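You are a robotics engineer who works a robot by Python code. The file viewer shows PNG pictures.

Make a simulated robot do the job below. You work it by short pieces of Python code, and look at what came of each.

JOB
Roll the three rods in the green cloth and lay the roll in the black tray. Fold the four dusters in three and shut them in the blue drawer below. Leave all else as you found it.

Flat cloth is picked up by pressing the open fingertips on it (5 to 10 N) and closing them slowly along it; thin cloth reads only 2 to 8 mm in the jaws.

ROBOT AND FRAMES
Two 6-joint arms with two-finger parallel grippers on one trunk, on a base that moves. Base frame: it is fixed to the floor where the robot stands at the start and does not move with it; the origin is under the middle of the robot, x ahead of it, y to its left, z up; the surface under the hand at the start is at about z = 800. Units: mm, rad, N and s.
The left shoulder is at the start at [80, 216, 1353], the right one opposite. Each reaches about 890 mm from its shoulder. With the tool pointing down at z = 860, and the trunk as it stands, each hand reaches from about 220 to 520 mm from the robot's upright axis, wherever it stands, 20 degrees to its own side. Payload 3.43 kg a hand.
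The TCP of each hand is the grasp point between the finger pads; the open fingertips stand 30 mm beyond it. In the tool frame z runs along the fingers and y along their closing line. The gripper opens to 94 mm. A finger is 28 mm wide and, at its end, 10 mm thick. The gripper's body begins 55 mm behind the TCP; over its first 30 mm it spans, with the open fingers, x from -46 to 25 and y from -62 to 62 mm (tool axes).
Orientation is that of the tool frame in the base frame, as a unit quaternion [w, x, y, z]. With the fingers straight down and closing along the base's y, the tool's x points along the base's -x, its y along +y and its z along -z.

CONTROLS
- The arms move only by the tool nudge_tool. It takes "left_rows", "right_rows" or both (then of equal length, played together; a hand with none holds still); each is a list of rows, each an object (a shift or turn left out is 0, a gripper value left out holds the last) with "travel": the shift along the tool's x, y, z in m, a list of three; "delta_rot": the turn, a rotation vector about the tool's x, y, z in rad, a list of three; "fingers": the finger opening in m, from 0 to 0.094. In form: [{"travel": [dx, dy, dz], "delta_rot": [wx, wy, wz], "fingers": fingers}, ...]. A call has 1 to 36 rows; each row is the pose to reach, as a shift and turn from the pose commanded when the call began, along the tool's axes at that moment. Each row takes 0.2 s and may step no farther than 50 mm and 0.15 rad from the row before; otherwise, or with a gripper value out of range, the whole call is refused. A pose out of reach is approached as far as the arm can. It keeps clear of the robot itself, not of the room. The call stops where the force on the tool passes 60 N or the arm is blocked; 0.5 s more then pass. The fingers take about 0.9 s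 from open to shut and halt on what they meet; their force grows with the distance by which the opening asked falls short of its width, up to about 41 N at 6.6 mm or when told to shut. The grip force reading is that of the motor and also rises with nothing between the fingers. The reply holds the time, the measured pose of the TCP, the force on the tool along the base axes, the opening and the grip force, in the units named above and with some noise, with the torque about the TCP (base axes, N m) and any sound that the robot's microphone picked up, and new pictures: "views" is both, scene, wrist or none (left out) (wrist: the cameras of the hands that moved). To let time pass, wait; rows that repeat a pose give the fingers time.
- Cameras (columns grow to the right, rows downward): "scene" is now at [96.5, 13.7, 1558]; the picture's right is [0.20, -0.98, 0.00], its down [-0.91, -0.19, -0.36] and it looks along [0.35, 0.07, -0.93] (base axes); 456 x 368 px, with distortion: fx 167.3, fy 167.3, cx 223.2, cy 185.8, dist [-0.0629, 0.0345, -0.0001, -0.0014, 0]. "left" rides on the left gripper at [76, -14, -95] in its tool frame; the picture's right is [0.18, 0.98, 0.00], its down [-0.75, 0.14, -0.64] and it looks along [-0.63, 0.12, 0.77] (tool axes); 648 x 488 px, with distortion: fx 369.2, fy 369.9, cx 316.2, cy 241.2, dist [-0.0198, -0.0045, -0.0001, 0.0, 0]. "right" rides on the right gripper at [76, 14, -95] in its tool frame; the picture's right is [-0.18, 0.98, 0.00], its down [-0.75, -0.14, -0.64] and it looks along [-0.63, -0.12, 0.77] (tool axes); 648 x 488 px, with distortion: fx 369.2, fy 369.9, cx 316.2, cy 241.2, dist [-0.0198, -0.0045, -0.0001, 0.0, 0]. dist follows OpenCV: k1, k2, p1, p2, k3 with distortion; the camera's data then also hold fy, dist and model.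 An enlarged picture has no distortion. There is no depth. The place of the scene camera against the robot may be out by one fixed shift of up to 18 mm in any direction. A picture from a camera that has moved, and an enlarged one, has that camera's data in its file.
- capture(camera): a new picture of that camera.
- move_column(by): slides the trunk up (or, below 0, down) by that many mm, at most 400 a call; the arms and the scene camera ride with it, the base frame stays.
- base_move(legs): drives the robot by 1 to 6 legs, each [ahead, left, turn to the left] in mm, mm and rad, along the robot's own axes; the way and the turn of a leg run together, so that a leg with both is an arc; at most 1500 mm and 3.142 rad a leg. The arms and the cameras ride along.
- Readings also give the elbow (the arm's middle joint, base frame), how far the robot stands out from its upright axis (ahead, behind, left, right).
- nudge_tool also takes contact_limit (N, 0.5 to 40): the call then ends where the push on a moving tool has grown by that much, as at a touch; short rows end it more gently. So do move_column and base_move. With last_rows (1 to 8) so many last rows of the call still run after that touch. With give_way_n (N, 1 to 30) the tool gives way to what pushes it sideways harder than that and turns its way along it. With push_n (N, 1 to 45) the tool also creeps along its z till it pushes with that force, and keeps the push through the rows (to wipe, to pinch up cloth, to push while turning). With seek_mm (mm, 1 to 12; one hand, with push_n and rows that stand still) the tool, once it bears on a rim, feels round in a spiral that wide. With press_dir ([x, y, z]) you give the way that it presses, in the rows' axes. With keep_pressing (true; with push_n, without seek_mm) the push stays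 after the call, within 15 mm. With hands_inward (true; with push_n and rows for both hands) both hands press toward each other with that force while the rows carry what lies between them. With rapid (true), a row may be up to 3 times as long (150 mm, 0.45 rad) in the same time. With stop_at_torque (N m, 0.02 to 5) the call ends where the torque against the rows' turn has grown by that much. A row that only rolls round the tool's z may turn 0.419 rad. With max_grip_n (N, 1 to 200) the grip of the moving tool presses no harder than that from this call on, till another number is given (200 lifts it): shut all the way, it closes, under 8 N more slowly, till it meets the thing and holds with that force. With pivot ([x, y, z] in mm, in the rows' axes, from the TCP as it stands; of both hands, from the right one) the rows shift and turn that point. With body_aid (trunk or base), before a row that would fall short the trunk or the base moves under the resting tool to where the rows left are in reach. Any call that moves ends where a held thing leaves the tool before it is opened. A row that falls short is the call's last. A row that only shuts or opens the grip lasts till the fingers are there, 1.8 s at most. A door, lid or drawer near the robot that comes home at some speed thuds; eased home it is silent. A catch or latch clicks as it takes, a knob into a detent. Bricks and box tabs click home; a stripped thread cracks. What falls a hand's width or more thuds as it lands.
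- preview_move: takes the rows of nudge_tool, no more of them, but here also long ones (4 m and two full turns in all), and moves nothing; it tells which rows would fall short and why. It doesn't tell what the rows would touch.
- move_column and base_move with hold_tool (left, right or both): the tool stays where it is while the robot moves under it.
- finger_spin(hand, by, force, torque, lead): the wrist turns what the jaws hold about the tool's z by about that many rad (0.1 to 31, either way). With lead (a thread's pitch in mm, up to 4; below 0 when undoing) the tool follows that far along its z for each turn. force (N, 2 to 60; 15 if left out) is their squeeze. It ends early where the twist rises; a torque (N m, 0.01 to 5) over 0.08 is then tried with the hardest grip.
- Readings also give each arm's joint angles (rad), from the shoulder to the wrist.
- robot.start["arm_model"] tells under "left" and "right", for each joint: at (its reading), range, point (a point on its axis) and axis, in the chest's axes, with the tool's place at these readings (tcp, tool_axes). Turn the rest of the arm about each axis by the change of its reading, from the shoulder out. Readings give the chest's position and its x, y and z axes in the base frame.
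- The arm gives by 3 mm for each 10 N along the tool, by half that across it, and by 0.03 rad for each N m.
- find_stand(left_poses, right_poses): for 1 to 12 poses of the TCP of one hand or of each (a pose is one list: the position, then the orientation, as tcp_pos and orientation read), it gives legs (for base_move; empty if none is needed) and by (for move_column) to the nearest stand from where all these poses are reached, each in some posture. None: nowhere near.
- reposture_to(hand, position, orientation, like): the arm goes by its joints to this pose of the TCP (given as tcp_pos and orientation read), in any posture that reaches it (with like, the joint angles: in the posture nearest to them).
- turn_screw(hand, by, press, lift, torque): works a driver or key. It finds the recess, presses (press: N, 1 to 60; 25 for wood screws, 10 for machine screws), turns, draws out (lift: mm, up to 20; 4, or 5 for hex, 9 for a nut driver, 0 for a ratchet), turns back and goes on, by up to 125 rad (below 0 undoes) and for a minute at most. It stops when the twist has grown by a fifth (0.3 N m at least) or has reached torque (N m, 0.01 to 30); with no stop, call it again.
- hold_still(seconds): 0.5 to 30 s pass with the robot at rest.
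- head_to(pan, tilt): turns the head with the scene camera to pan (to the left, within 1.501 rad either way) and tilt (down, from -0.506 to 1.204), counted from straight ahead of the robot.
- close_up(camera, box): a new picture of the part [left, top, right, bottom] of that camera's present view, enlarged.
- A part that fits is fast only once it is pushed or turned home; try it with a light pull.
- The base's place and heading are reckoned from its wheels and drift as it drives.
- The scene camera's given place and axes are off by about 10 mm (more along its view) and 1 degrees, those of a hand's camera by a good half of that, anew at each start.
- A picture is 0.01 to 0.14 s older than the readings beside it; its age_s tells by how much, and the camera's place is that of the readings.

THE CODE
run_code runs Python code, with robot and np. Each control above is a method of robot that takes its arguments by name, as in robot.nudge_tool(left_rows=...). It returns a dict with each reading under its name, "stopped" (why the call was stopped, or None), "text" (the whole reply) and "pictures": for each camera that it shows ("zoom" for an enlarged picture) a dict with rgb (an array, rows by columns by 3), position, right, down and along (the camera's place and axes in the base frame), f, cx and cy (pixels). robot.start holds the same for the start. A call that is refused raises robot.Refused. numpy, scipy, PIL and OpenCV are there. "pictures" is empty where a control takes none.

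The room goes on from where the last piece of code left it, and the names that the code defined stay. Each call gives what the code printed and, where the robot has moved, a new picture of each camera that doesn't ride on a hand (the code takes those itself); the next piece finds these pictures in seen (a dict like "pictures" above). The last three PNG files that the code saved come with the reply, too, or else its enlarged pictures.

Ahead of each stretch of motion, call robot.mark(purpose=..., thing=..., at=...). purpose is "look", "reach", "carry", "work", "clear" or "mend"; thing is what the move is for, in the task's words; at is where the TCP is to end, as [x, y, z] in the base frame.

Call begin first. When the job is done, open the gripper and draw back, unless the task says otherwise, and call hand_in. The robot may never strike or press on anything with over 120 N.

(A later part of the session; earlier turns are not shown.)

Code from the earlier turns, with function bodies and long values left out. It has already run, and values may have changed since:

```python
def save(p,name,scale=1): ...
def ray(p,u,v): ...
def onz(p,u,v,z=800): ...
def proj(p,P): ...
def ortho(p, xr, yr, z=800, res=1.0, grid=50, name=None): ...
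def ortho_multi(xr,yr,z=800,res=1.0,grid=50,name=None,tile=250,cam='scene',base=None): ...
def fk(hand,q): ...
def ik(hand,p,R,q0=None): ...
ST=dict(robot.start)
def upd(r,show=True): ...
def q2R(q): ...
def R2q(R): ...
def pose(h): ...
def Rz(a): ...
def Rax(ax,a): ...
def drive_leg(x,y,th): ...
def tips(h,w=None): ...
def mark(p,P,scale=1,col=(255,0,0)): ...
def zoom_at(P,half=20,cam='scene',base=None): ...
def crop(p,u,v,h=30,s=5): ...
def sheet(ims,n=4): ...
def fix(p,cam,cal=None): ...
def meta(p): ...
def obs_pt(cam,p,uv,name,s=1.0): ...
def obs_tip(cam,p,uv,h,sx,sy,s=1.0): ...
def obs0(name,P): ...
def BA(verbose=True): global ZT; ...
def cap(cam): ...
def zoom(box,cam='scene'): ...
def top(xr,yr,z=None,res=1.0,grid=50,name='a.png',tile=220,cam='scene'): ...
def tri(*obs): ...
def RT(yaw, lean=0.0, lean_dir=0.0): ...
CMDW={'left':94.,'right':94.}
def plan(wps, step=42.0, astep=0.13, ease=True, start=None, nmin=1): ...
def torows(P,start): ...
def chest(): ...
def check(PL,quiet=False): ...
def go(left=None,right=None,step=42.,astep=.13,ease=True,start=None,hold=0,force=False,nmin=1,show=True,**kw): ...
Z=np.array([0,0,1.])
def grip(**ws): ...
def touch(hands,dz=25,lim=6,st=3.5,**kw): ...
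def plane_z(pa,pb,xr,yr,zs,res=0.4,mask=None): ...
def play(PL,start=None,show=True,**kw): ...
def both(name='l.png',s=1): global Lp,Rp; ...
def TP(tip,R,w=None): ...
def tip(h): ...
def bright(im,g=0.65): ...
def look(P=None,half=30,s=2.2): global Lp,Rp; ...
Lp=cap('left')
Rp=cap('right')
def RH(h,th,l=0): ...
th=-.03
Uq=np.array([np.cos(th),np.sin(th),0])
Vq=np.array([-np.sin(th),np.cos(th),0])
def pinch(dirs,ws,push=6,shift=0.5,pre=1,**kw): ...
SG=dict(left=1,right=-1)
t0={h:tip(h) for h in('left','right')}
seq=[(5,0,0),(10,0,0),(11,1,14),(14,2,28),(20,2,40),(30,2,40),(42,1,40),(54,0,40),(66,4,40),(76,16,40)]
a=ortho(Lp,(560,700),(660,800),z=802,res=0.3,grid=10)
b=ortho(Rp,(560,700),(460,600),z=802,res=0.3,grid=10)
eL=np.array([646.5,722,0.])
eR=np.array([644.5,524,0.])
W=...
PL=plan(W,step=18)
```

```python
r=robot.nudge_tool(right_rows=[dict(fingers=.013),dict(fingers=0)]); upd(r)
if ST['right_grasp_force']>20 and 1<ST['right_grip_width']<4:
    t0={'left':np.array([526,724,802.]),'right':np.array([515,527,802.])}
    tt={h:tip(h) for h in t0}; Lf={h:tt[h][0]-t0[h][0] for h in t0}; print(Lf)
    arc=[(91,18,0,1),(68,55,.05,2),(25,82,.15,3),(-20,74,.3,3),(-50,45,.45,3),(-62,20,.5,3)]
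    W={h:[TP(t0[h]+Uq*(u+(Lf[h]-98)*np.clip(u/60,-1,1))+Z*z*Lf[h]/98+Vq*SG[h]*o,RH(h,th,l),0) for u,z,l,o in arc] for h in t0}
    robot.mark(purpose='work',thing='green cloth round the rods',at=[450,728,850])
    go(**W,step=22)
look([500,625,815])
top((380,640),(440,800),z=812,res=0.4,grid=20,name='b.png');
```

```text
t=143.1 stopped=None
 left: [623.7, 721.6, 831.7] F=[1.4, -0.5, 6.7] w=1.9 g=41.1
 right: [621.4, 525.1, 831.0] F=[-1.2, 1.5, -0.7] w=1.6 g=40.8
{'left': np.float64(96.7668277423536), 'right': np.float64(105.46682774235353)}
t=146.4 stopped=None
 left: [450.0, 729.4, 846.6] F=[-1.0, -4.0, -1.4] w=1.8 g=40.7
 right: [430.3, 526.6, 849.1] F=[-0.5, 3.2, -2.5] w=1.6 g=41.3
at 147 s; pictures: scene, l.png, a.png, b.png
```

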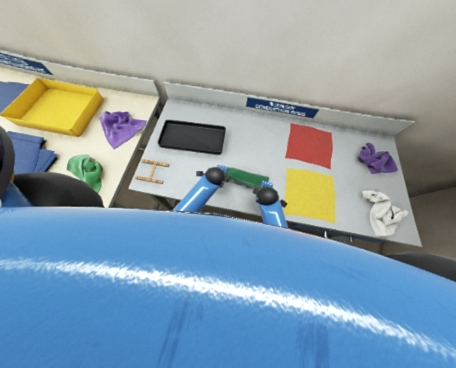

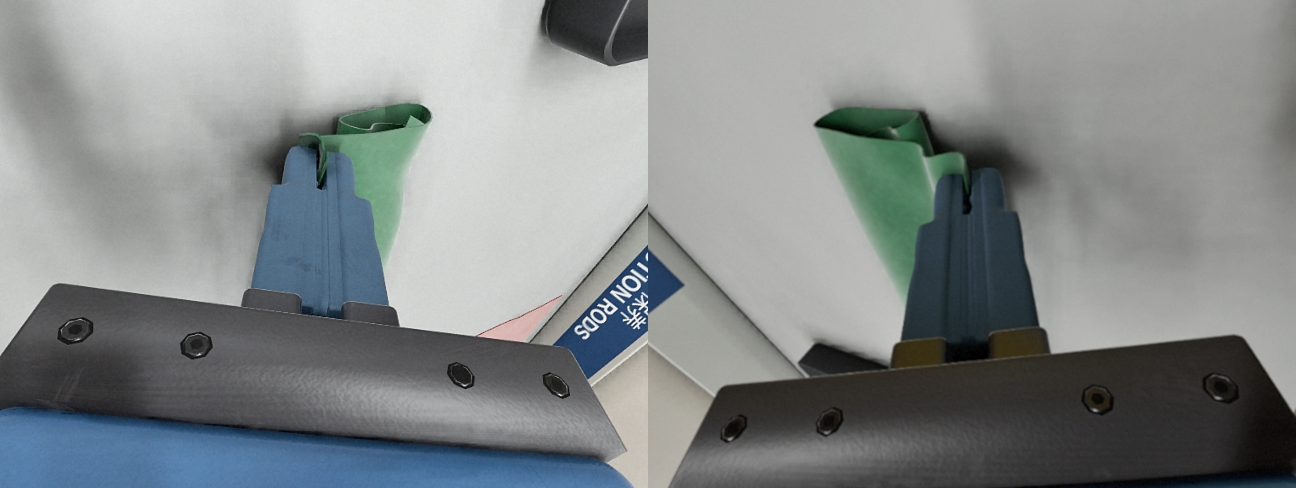

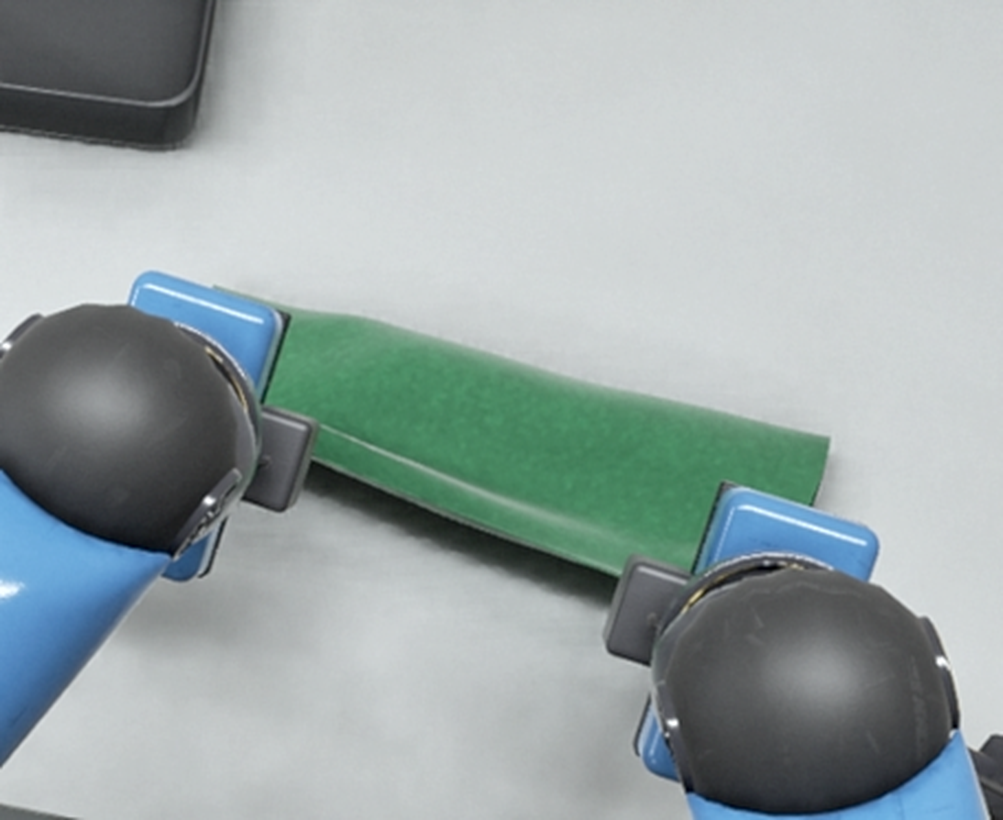

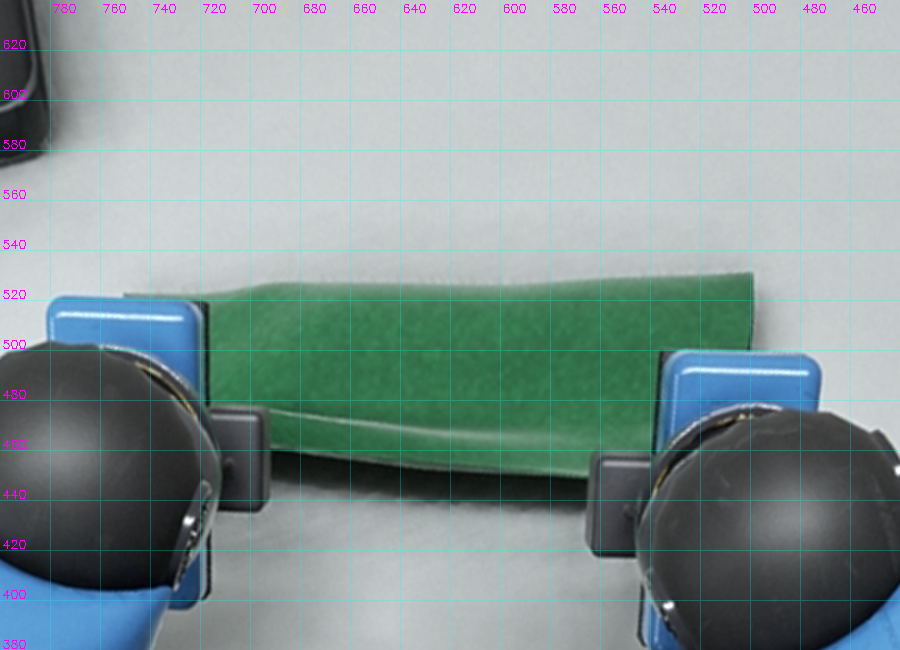

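```python
tt={h:tip(h)*[1,1,0]+Z*802 for h in('left','right')}
seq=[(0,16,.45,0),(0,14,.36,14),(-1,13,.28,22),(-6,11,.18,32),(-16,8,.08,36),(-29,7,0,36),(-41,8,0,36),(-46,20,0,36),(-40,40,0,36)]
PL={h:[TP(tt[h]+Uq*u+Z*z,RH(h,th,l),w) for u,z,l,w in seq] for h in tt}
robot.mark(purpose='clear',thing='tail of the roll',at=[424,730,872])
print(check(PL)); play(PL)
look([490,625,815])
a=ortho(Lp,(380,580),(620,800),z=812,res=0.35,grid=10); b=ortho(Rp,(380,580),(460,640),z=812,res=0.35,grid=10); save(bright(np.hstack([a,b])),'b.png')
```

```text
True
t=149.1 stopped=None
 left: [424.1, 731.2, 871.2] F=[-0.9, 0.9, -0.3] w=35.8 g=0.1
 right: [404.6, 527.0, 870.9] F=[-0.7, 0.7, -1.1] w=36.2 g=0.1
at 149 s; pictures: scene, l.png, a.png, b.png
```

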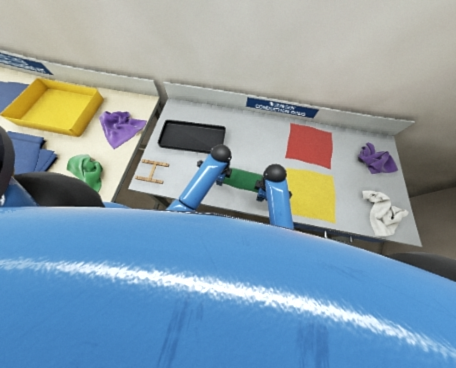

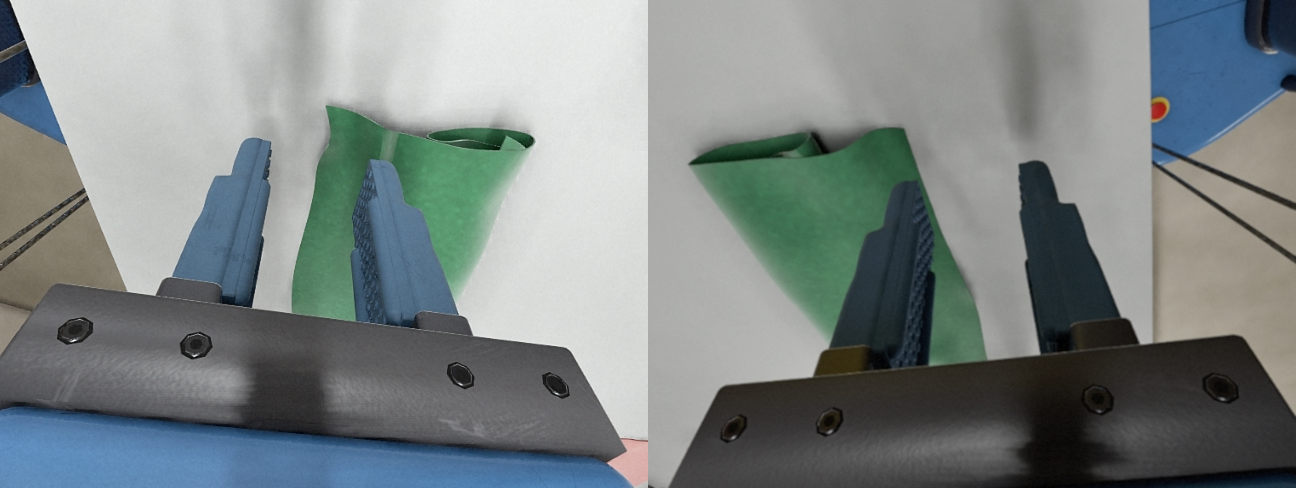

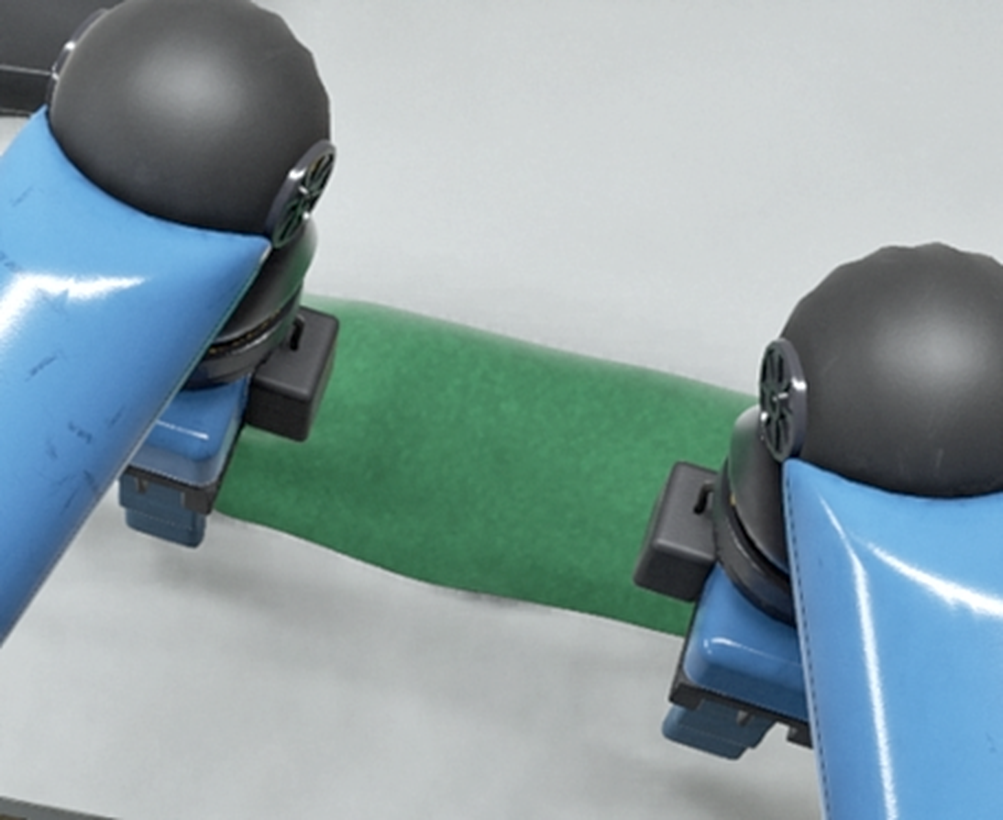

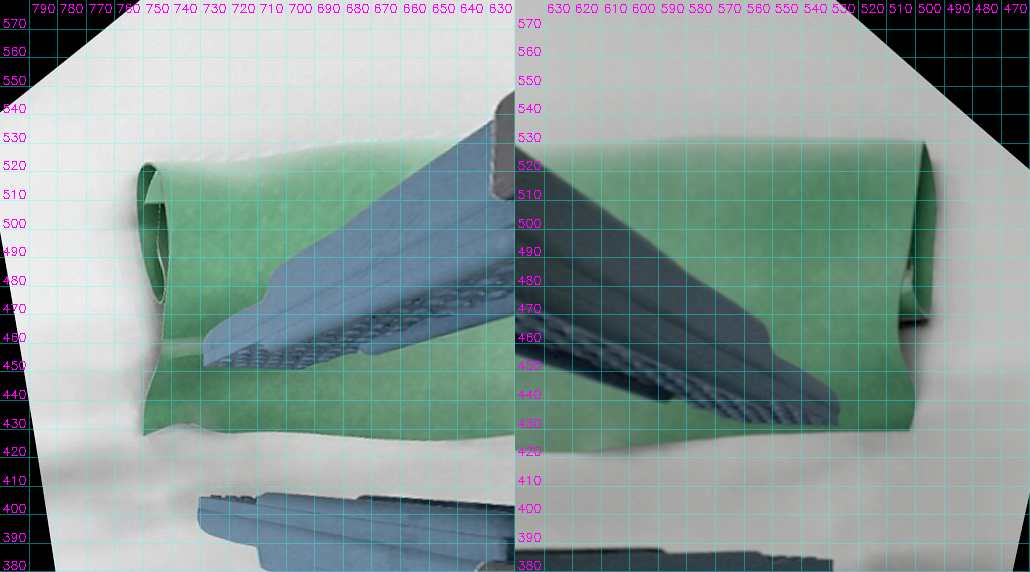

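```python
R0_=RT(-.02)
robot.mark(purpose='reach',thing='green roll',at=[485,622,850])
go(left=[([455,690,890],RT(-.9),70),([483,626,880],RT(-.1),94),([485,622,860],R0_,94)],
   right=[([440,470,895],RH('right',th),70),([500,425,900],RH('right',th),94),([515,420,895],RH('right',th),94)],step=32)
look([490,625,815])
```

```text
t=152.4 stopped=None
 left: [485.3, 621.3, 859.1] F=[0.1, -0.3, 0.9] w=94.0 g=0.0
 right: [514.8, 420.1, 894.5] F=[-0.8, 0.5, -1.0] w=94.0 g=0.0
at 152 s; pictures: scene, l.png, a.png
```

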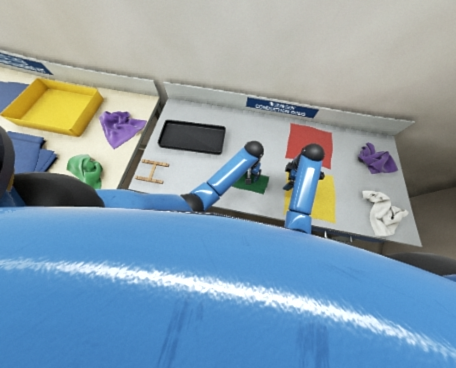

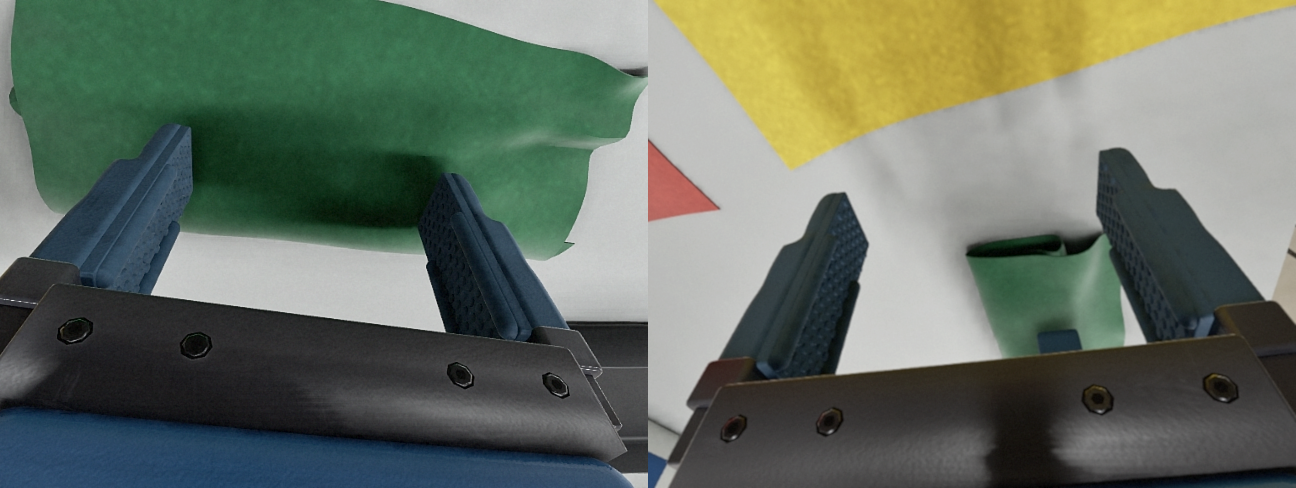

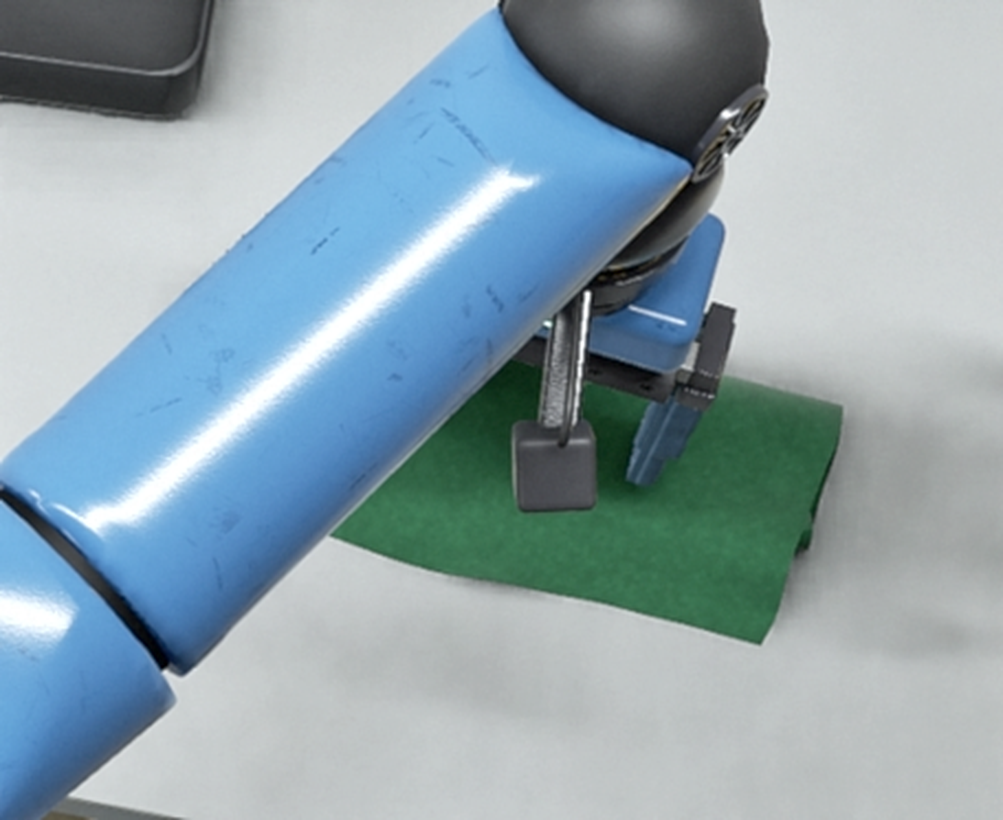

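```python
robot.mark(purpose='work',thing='green roll',at=[555,621,849])
go(left=[([485,622,850],R0_,94)],step=5)
p,R=pose('left'); Ur=np.array([1,-.02,0])
PL={'left':[(p+Ur*u,R0_,94) for u in [0,0,0]+list(np.arange(4,41,6))]}
play(PL,push_n=5)
def look2(P,half=30):
    look(P,half)
    a=zoom_at(P+np.array([0,-110,0]),70,'right'); save(bright(a['rgb']),'b.png')
look2(np.array([520,622,812]))
```

```text
t=153.3 stopped=None
 left: [485.0, 622.0, 850.5] F=[0.4, -0.4, -0.5] w=94.0 g=0.1
 right: [514.5, 420.0, 894.2] F=[-1.0, 0.4, -0.8] w=94.0 g=0.1
t=155.7 stopped=None
 left: [525.1, 621.0, 846.6] F=[-0.7, 0.5, 4.5] w=94.0 g=0.0
 right: [514.4, 420.0, 894.3] F=[-0.9, 0.3, -0.8] w=94.0 g=0.0
at 156 s; pictures: scene, l.png, a.png, b.png
```

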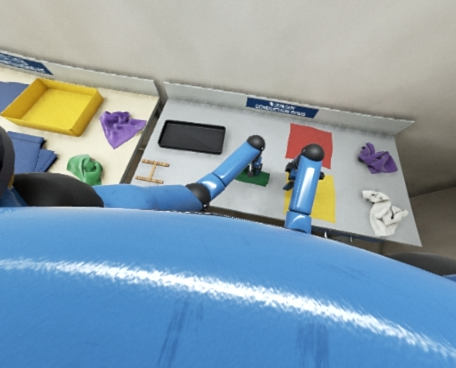

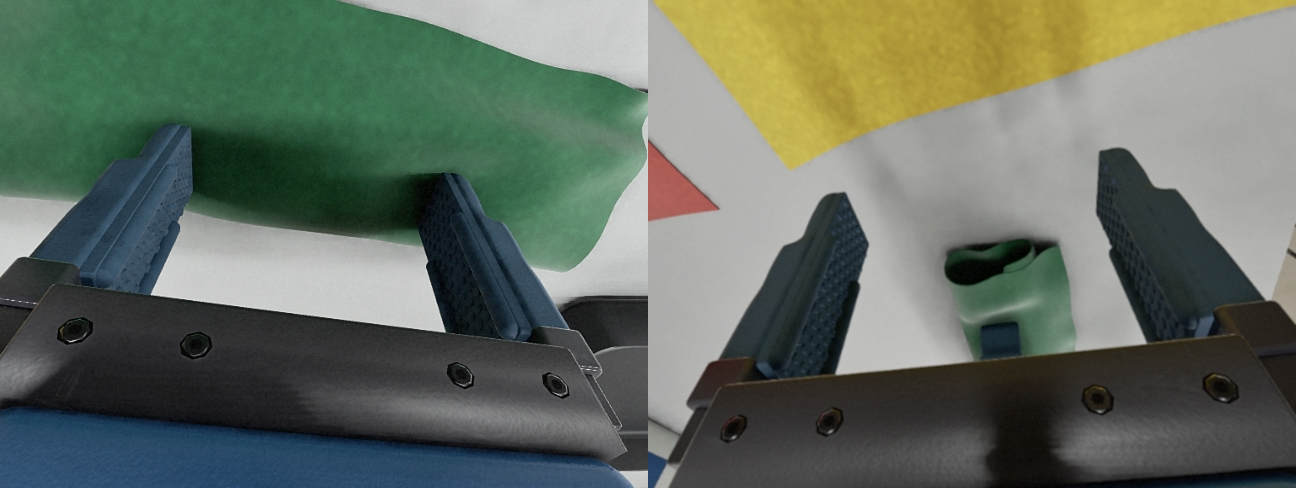

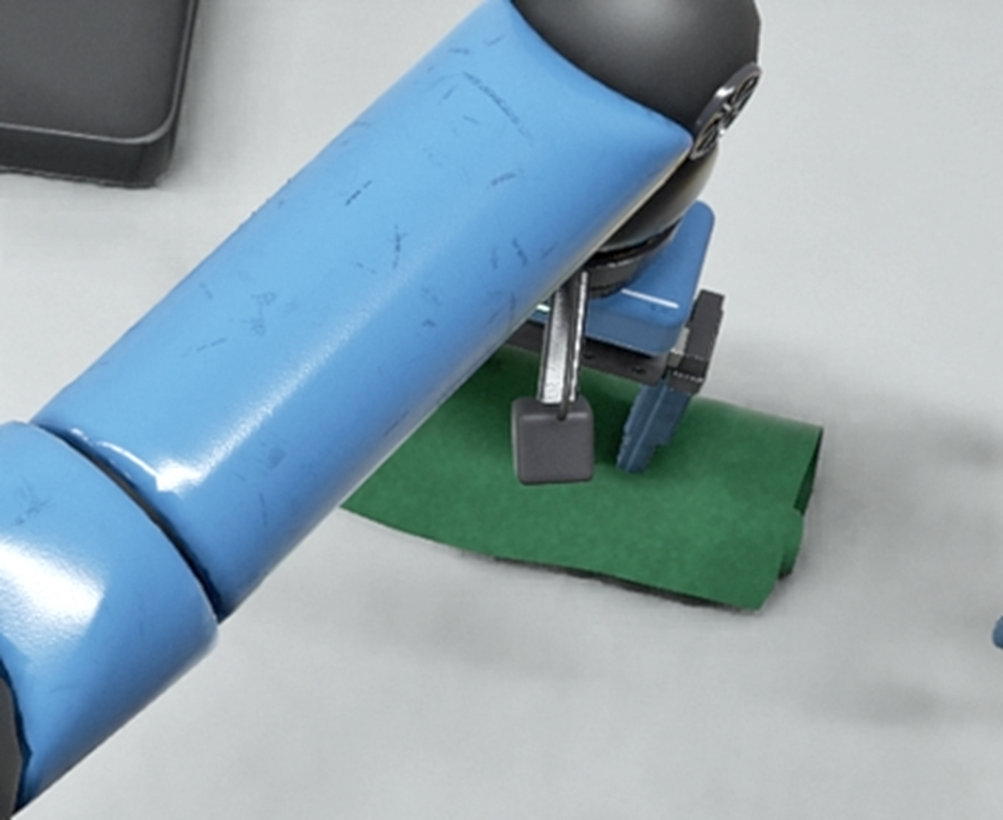

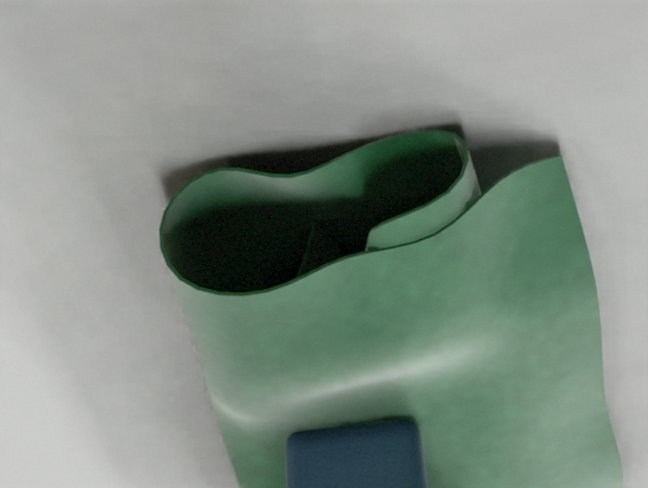

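```python
b0=ortho(Rp,(420,640),(470,620),z=812,res=0.35,grid=10)
p,R=pose('left')
PL={'left':[(p+Ur*u,R0_,94) for u in list(np.arange(4,35,6))]}
play(PL,push_n=5)
look2(np.array([535,622,812]))
b=ortho(Rp,(420,640),(470,620),z=812,res=0.35,grid=10); a=ortho(Lp,(420,640),(490,760),z=812,res=0.35,grid=10)
save(bright(np.hstack([a,b0,b])),'l.png')
```

```text
t=157.7 stopped=None
 left: [558.6, 620.2, 846.9] F=[-0.8, -1.0, 6.2] w=93.9 g=0.1
 right: [514.0, 419.9, 894.6] F=[-1.1, 0.1, -0.9] w=94.0 g=0.0
at 158 s; pictures: scene, a.png, b.png, l.png
```

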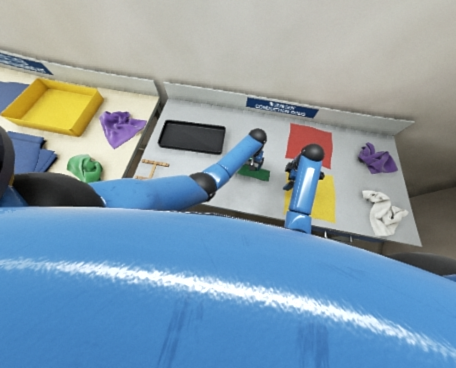

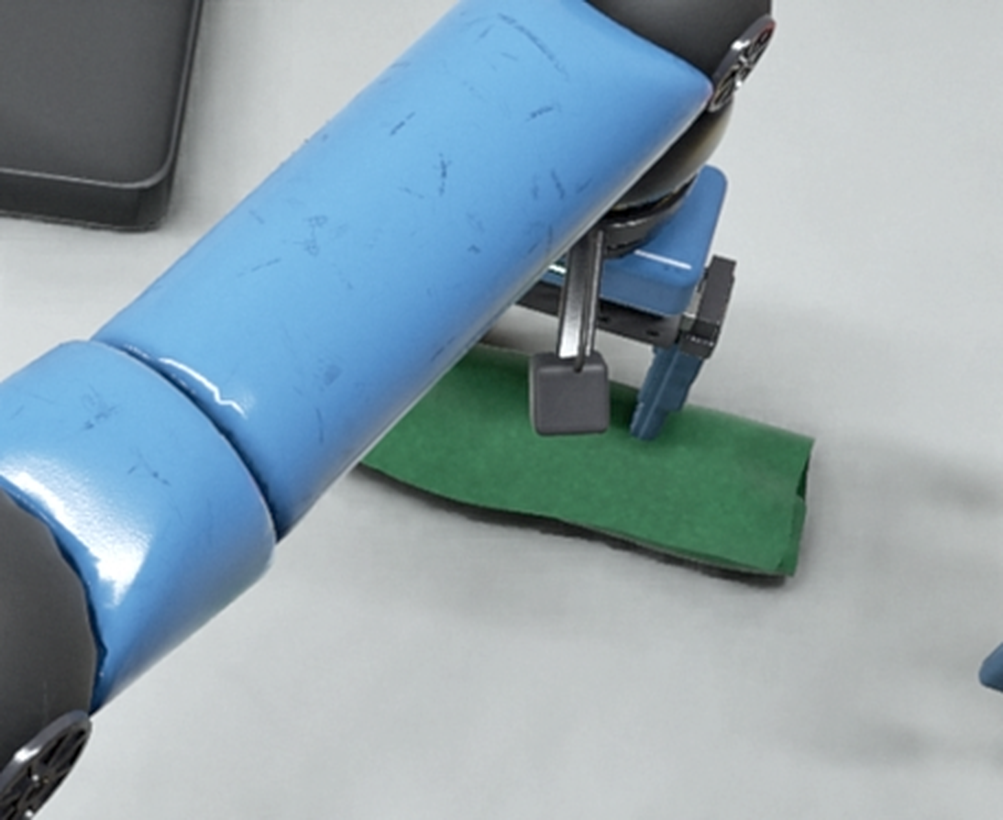

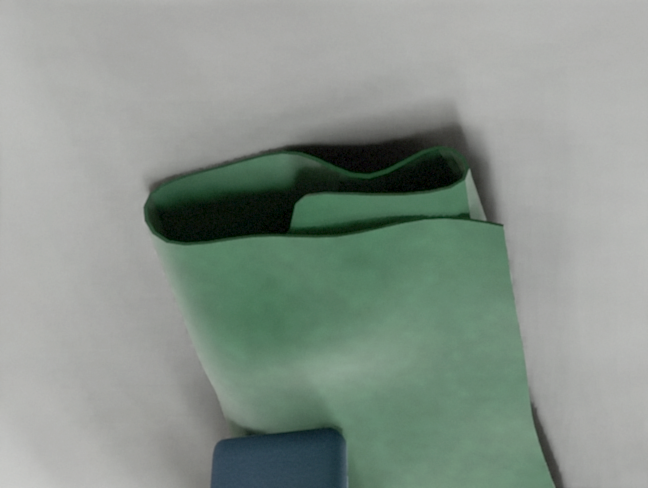

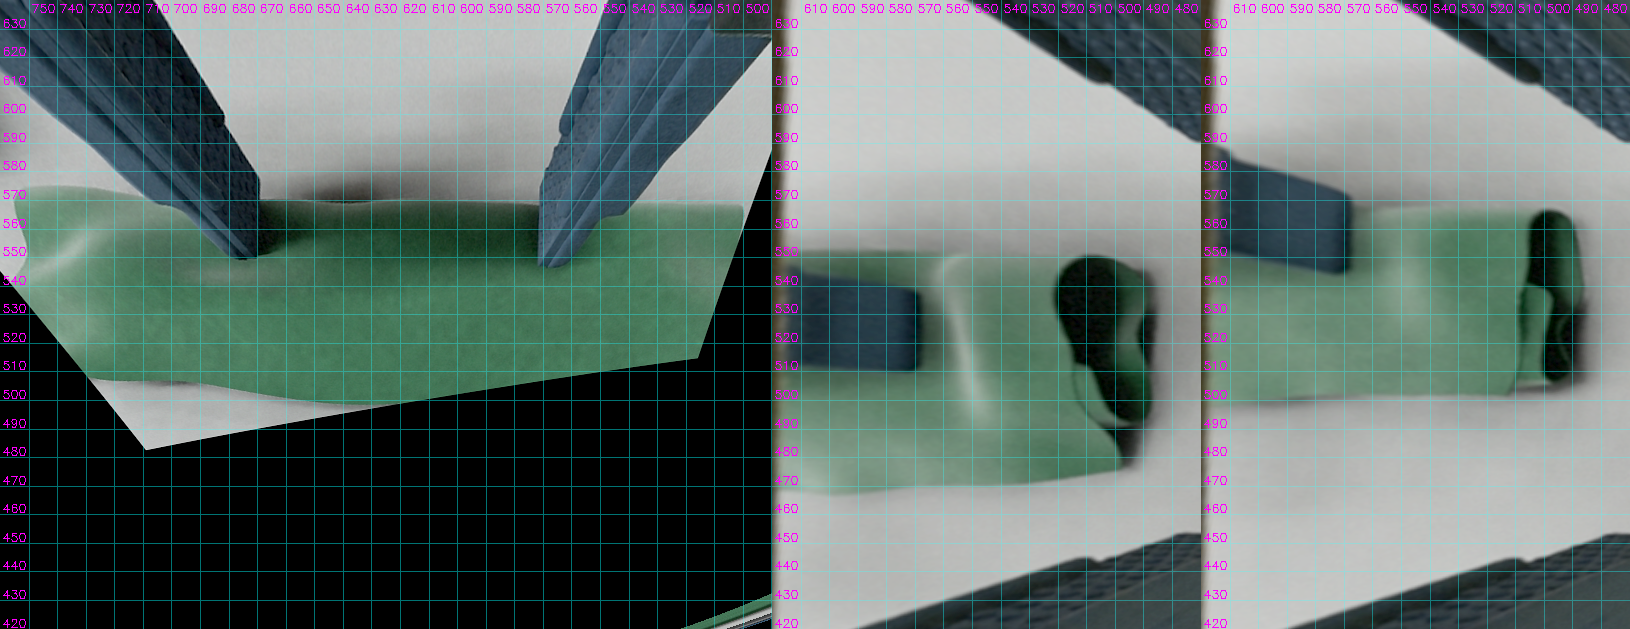

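```python
p,R=pose('left')
PL={'left':[(p-Ur*u,R0_,94) for u in (3,8,13,18)]}
play(PL,push_n=3)
a=zoom_at(np.array([535,512,812]),70,'right'); save(bright(a['rgb'],.5),'b.png')
robot.mark(purpose='reach',thing='ends of the green roll',at=[534,730,866])
p=pose('left')[0]
go(left=[(p+Z*25,R0_,94),([537,690,880],RT(-.9),90),([535,730,868],RH('left',-.02),86)],
   right=[([516,430,894],RH('right',th),94),([526,490,882],RH('right',th),90),([530,516,868],RH('right',-.02),86)],step=30)
look([530,625,815])
a=ortho(Lp,(460,620),(640,800),z=810,res=0.3,grid=10); b=ortho(Rp,(460,620),(460,620),z=810,res=0.3,grid=10); save(bright(np.hstack([a,b])),'c.png')
```

```text
t=158.9 stopped=None
 left: [541.2, 621.4, 846.6] F=[0.8, 0.5, 2.2] w=94.0 g=0.0
 right: [514.3, 420.1, 894.6] F=[-1.0, 0.1, -0.7] w=94.0 g=0.1
t=162.1 stopped=None
 left: [534.6, 730.0, 866.8] F=[-0.6, -0.4, -0.4] w=87.0 g=0.0
 right: [530.4, 516.6, 867.1] F=[-2.4, 1.4, -0.2] w=87.0 g=0.2
at 162 s; pictures: scene, l.png, a.png, c.png
```

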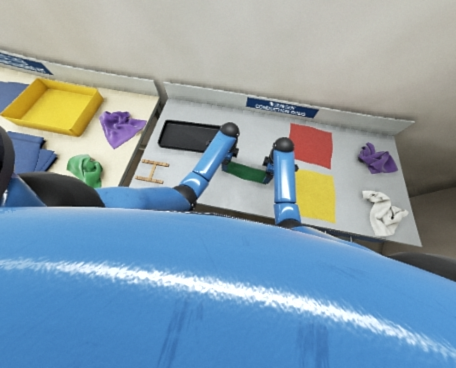

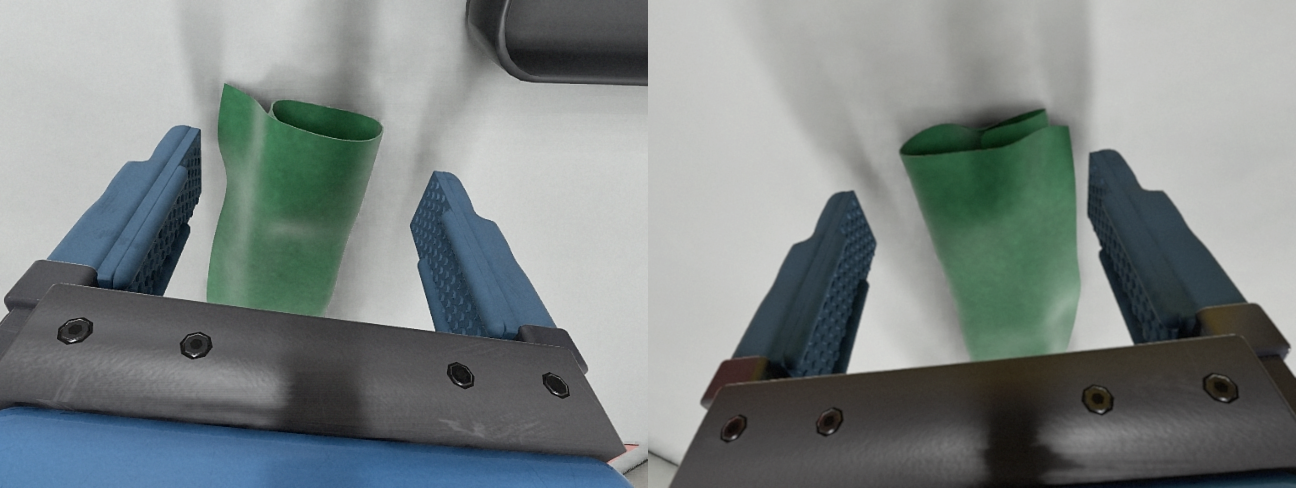

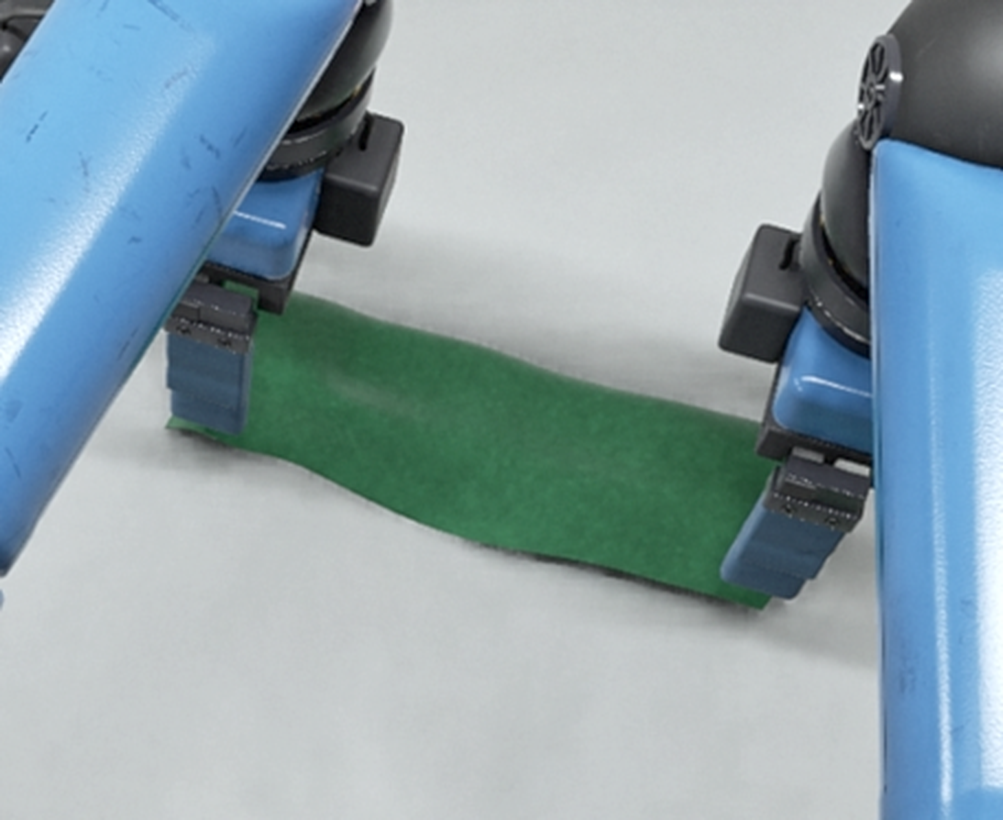

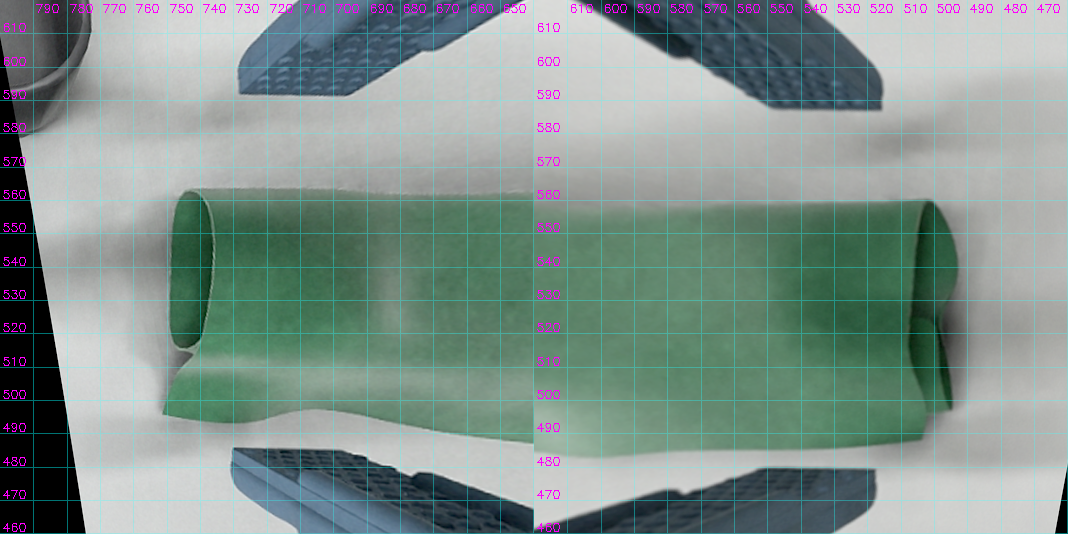

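```python
RgL=RH('left',-.02); RgR=RH('right',-.02)
go(left=[([529,724,831],RgL,84)],right=[([524,519,830],RgR,86)],step=14)
PL={}
for h,dx in(('left',6),('right',4)):
    p,R=pose(h); w0=CMDW[h]
    PL[h]=[(p+np.array([dx*k,0,0]),R,w0+(20-w0)*k) for k in np.linspace(0,1,9)]
play(PL,push_n=3)
look(); a=np.hstack([Lp['rgb'],Rp['rgb']]); save(bright(a,.8),'b.png')
grip(left=0,right=0)
look([530,625,815])
a=zoom([230,80,430,230],'left'); b=zoom([230,100,430,250],'right')
save(bright(np.hstack([a['rgb'][:480],b['rgb'][:480]])),'l.png')
```

```text
t=163.3 stopped=None
 left: [529.7, 723.9, 831.4] F=[-0.2, -0.1, -0.4] w=84.0 g=0.0
 right: [523.6, 518.7, 829.8] F=[-1.9, 0.3, -1.1] w=87.0 g=0.1
t=168.8 stopped=None
 left: [533.6, 724.2, 830.7] F=[-5.0, -0.8, 4.0] w=19.7 g=0.0
 right: [527.6, 518.3, 829.7] F=[-1.6, 2.1, 1.3] w=20.5 g=0.0
t=170.8 stopped=None
 left: [534.8, 725.1, 830.8] F=[-0.9, 1.4, 3.2] w=8.9 g=40.5
 right: [526.9, 518.3, 829.7] F=[-1.7, 1.0, 2.0] w=7.7 g=23.0
at 171 s; pictures: scene, b.png, a.png, l.png
```

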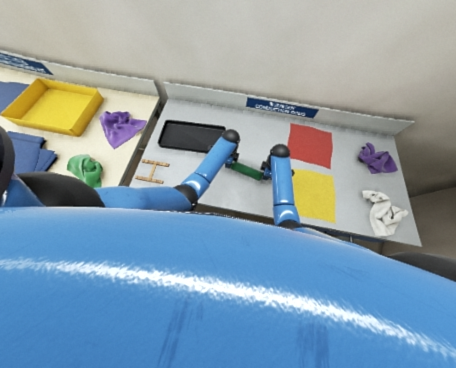

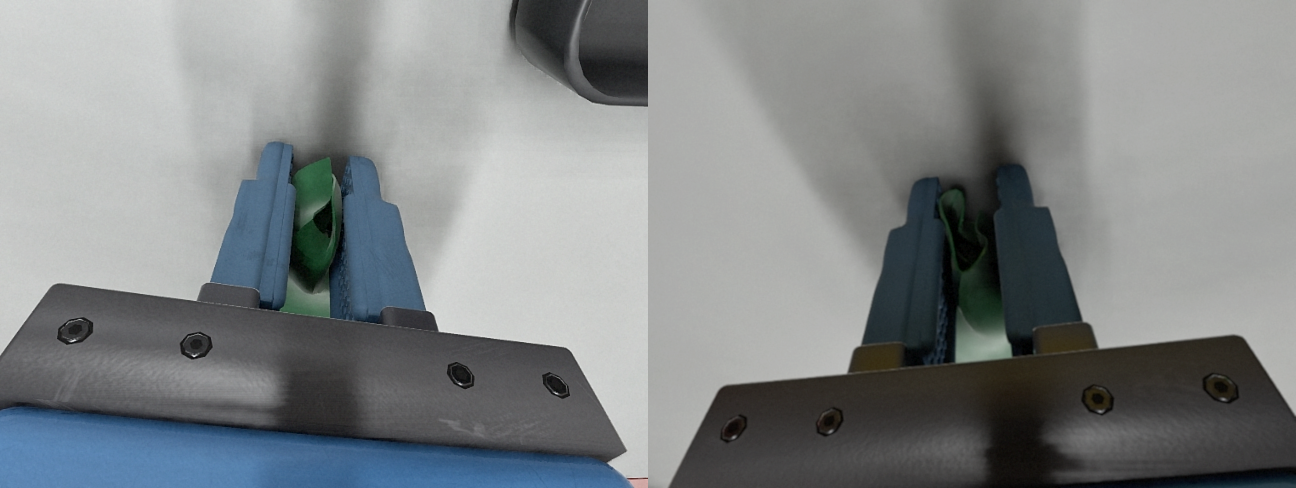

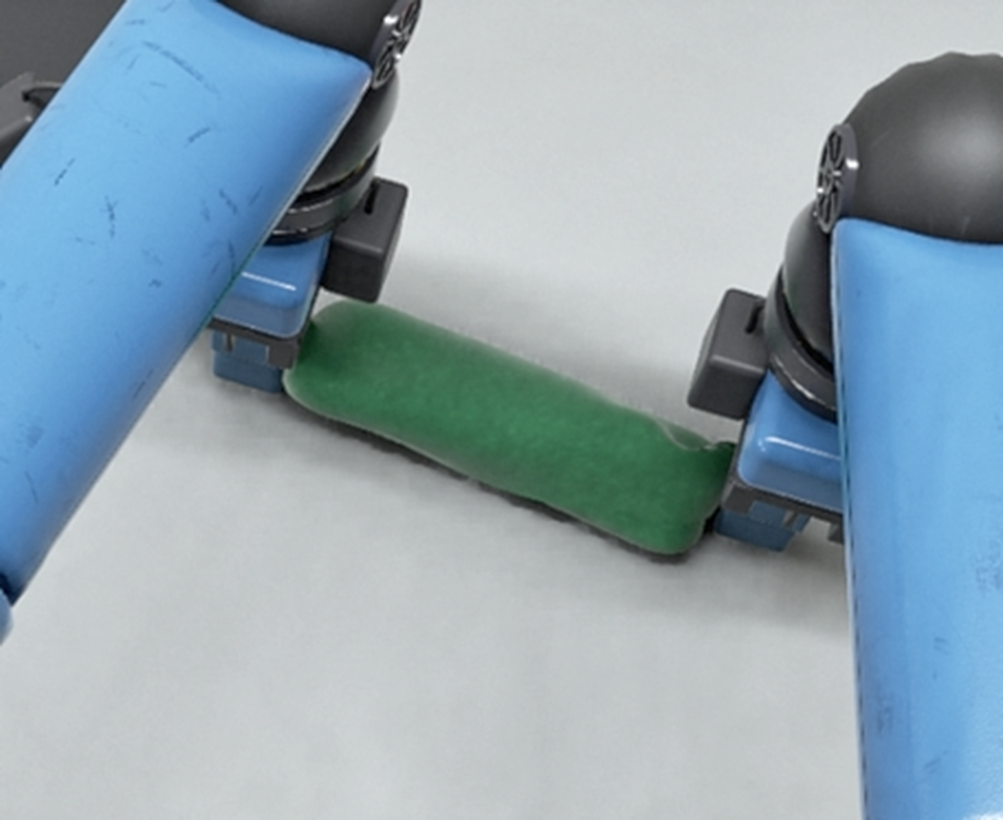

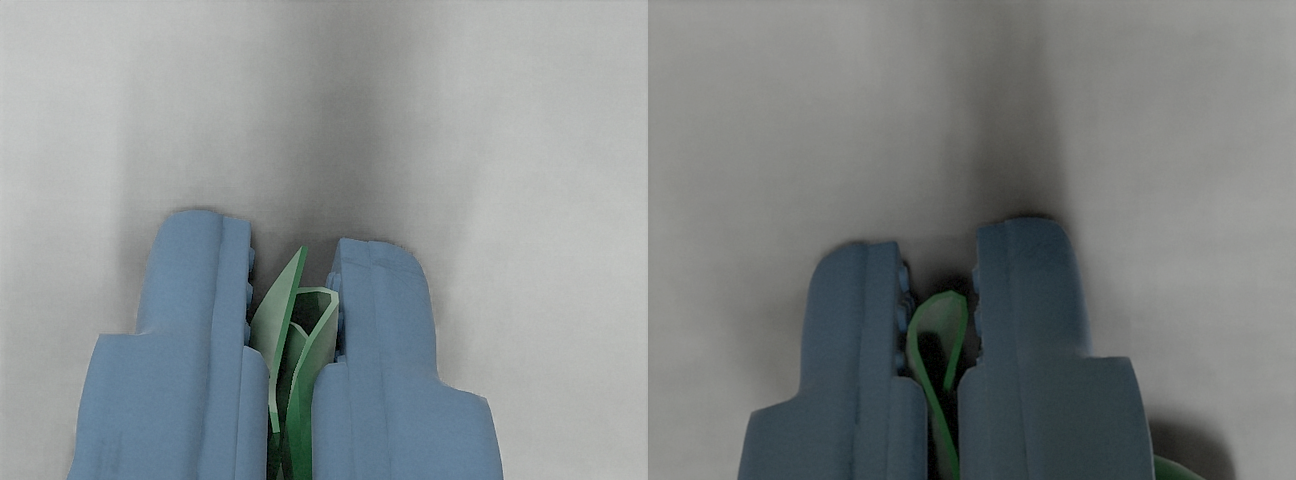

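```python
robot.mark(purpose='carry',thing='green roll',at=[620,1070,836])
pL=pose('left')[0]; pR=pose('right')[0]
r=go(left=[(pL+[0,-1,25],RgL)],right=[(pR+[0,1,25],RgR)],step=6,hold=3)
print(r.get('left_mean force'),r.get('right_mean force'))
look([530,625,830])
a=zoom([230,80,430,230],'left'); b=zoom([230,100,430,250],'right')
save(bright(np.hstack([a['rgb'][:480],b['rgb'][:480]])),'b.png')
```

```text
t=172.7 stopped=None
 left: [535.2, 723.4, 852.5] F=[0.9, 0.6, -3.7] w=7.7 g=35.9
 right: [528.7, 518.9, 852.9] F=[-0.6, 0.0, -3.6] w=7.4 g=21.7
[0.68, 0.66, -3.86] [-0.61, 0.1, -3.49]
at 173 s; pictures: scene, l.png, a.png, b.png
```

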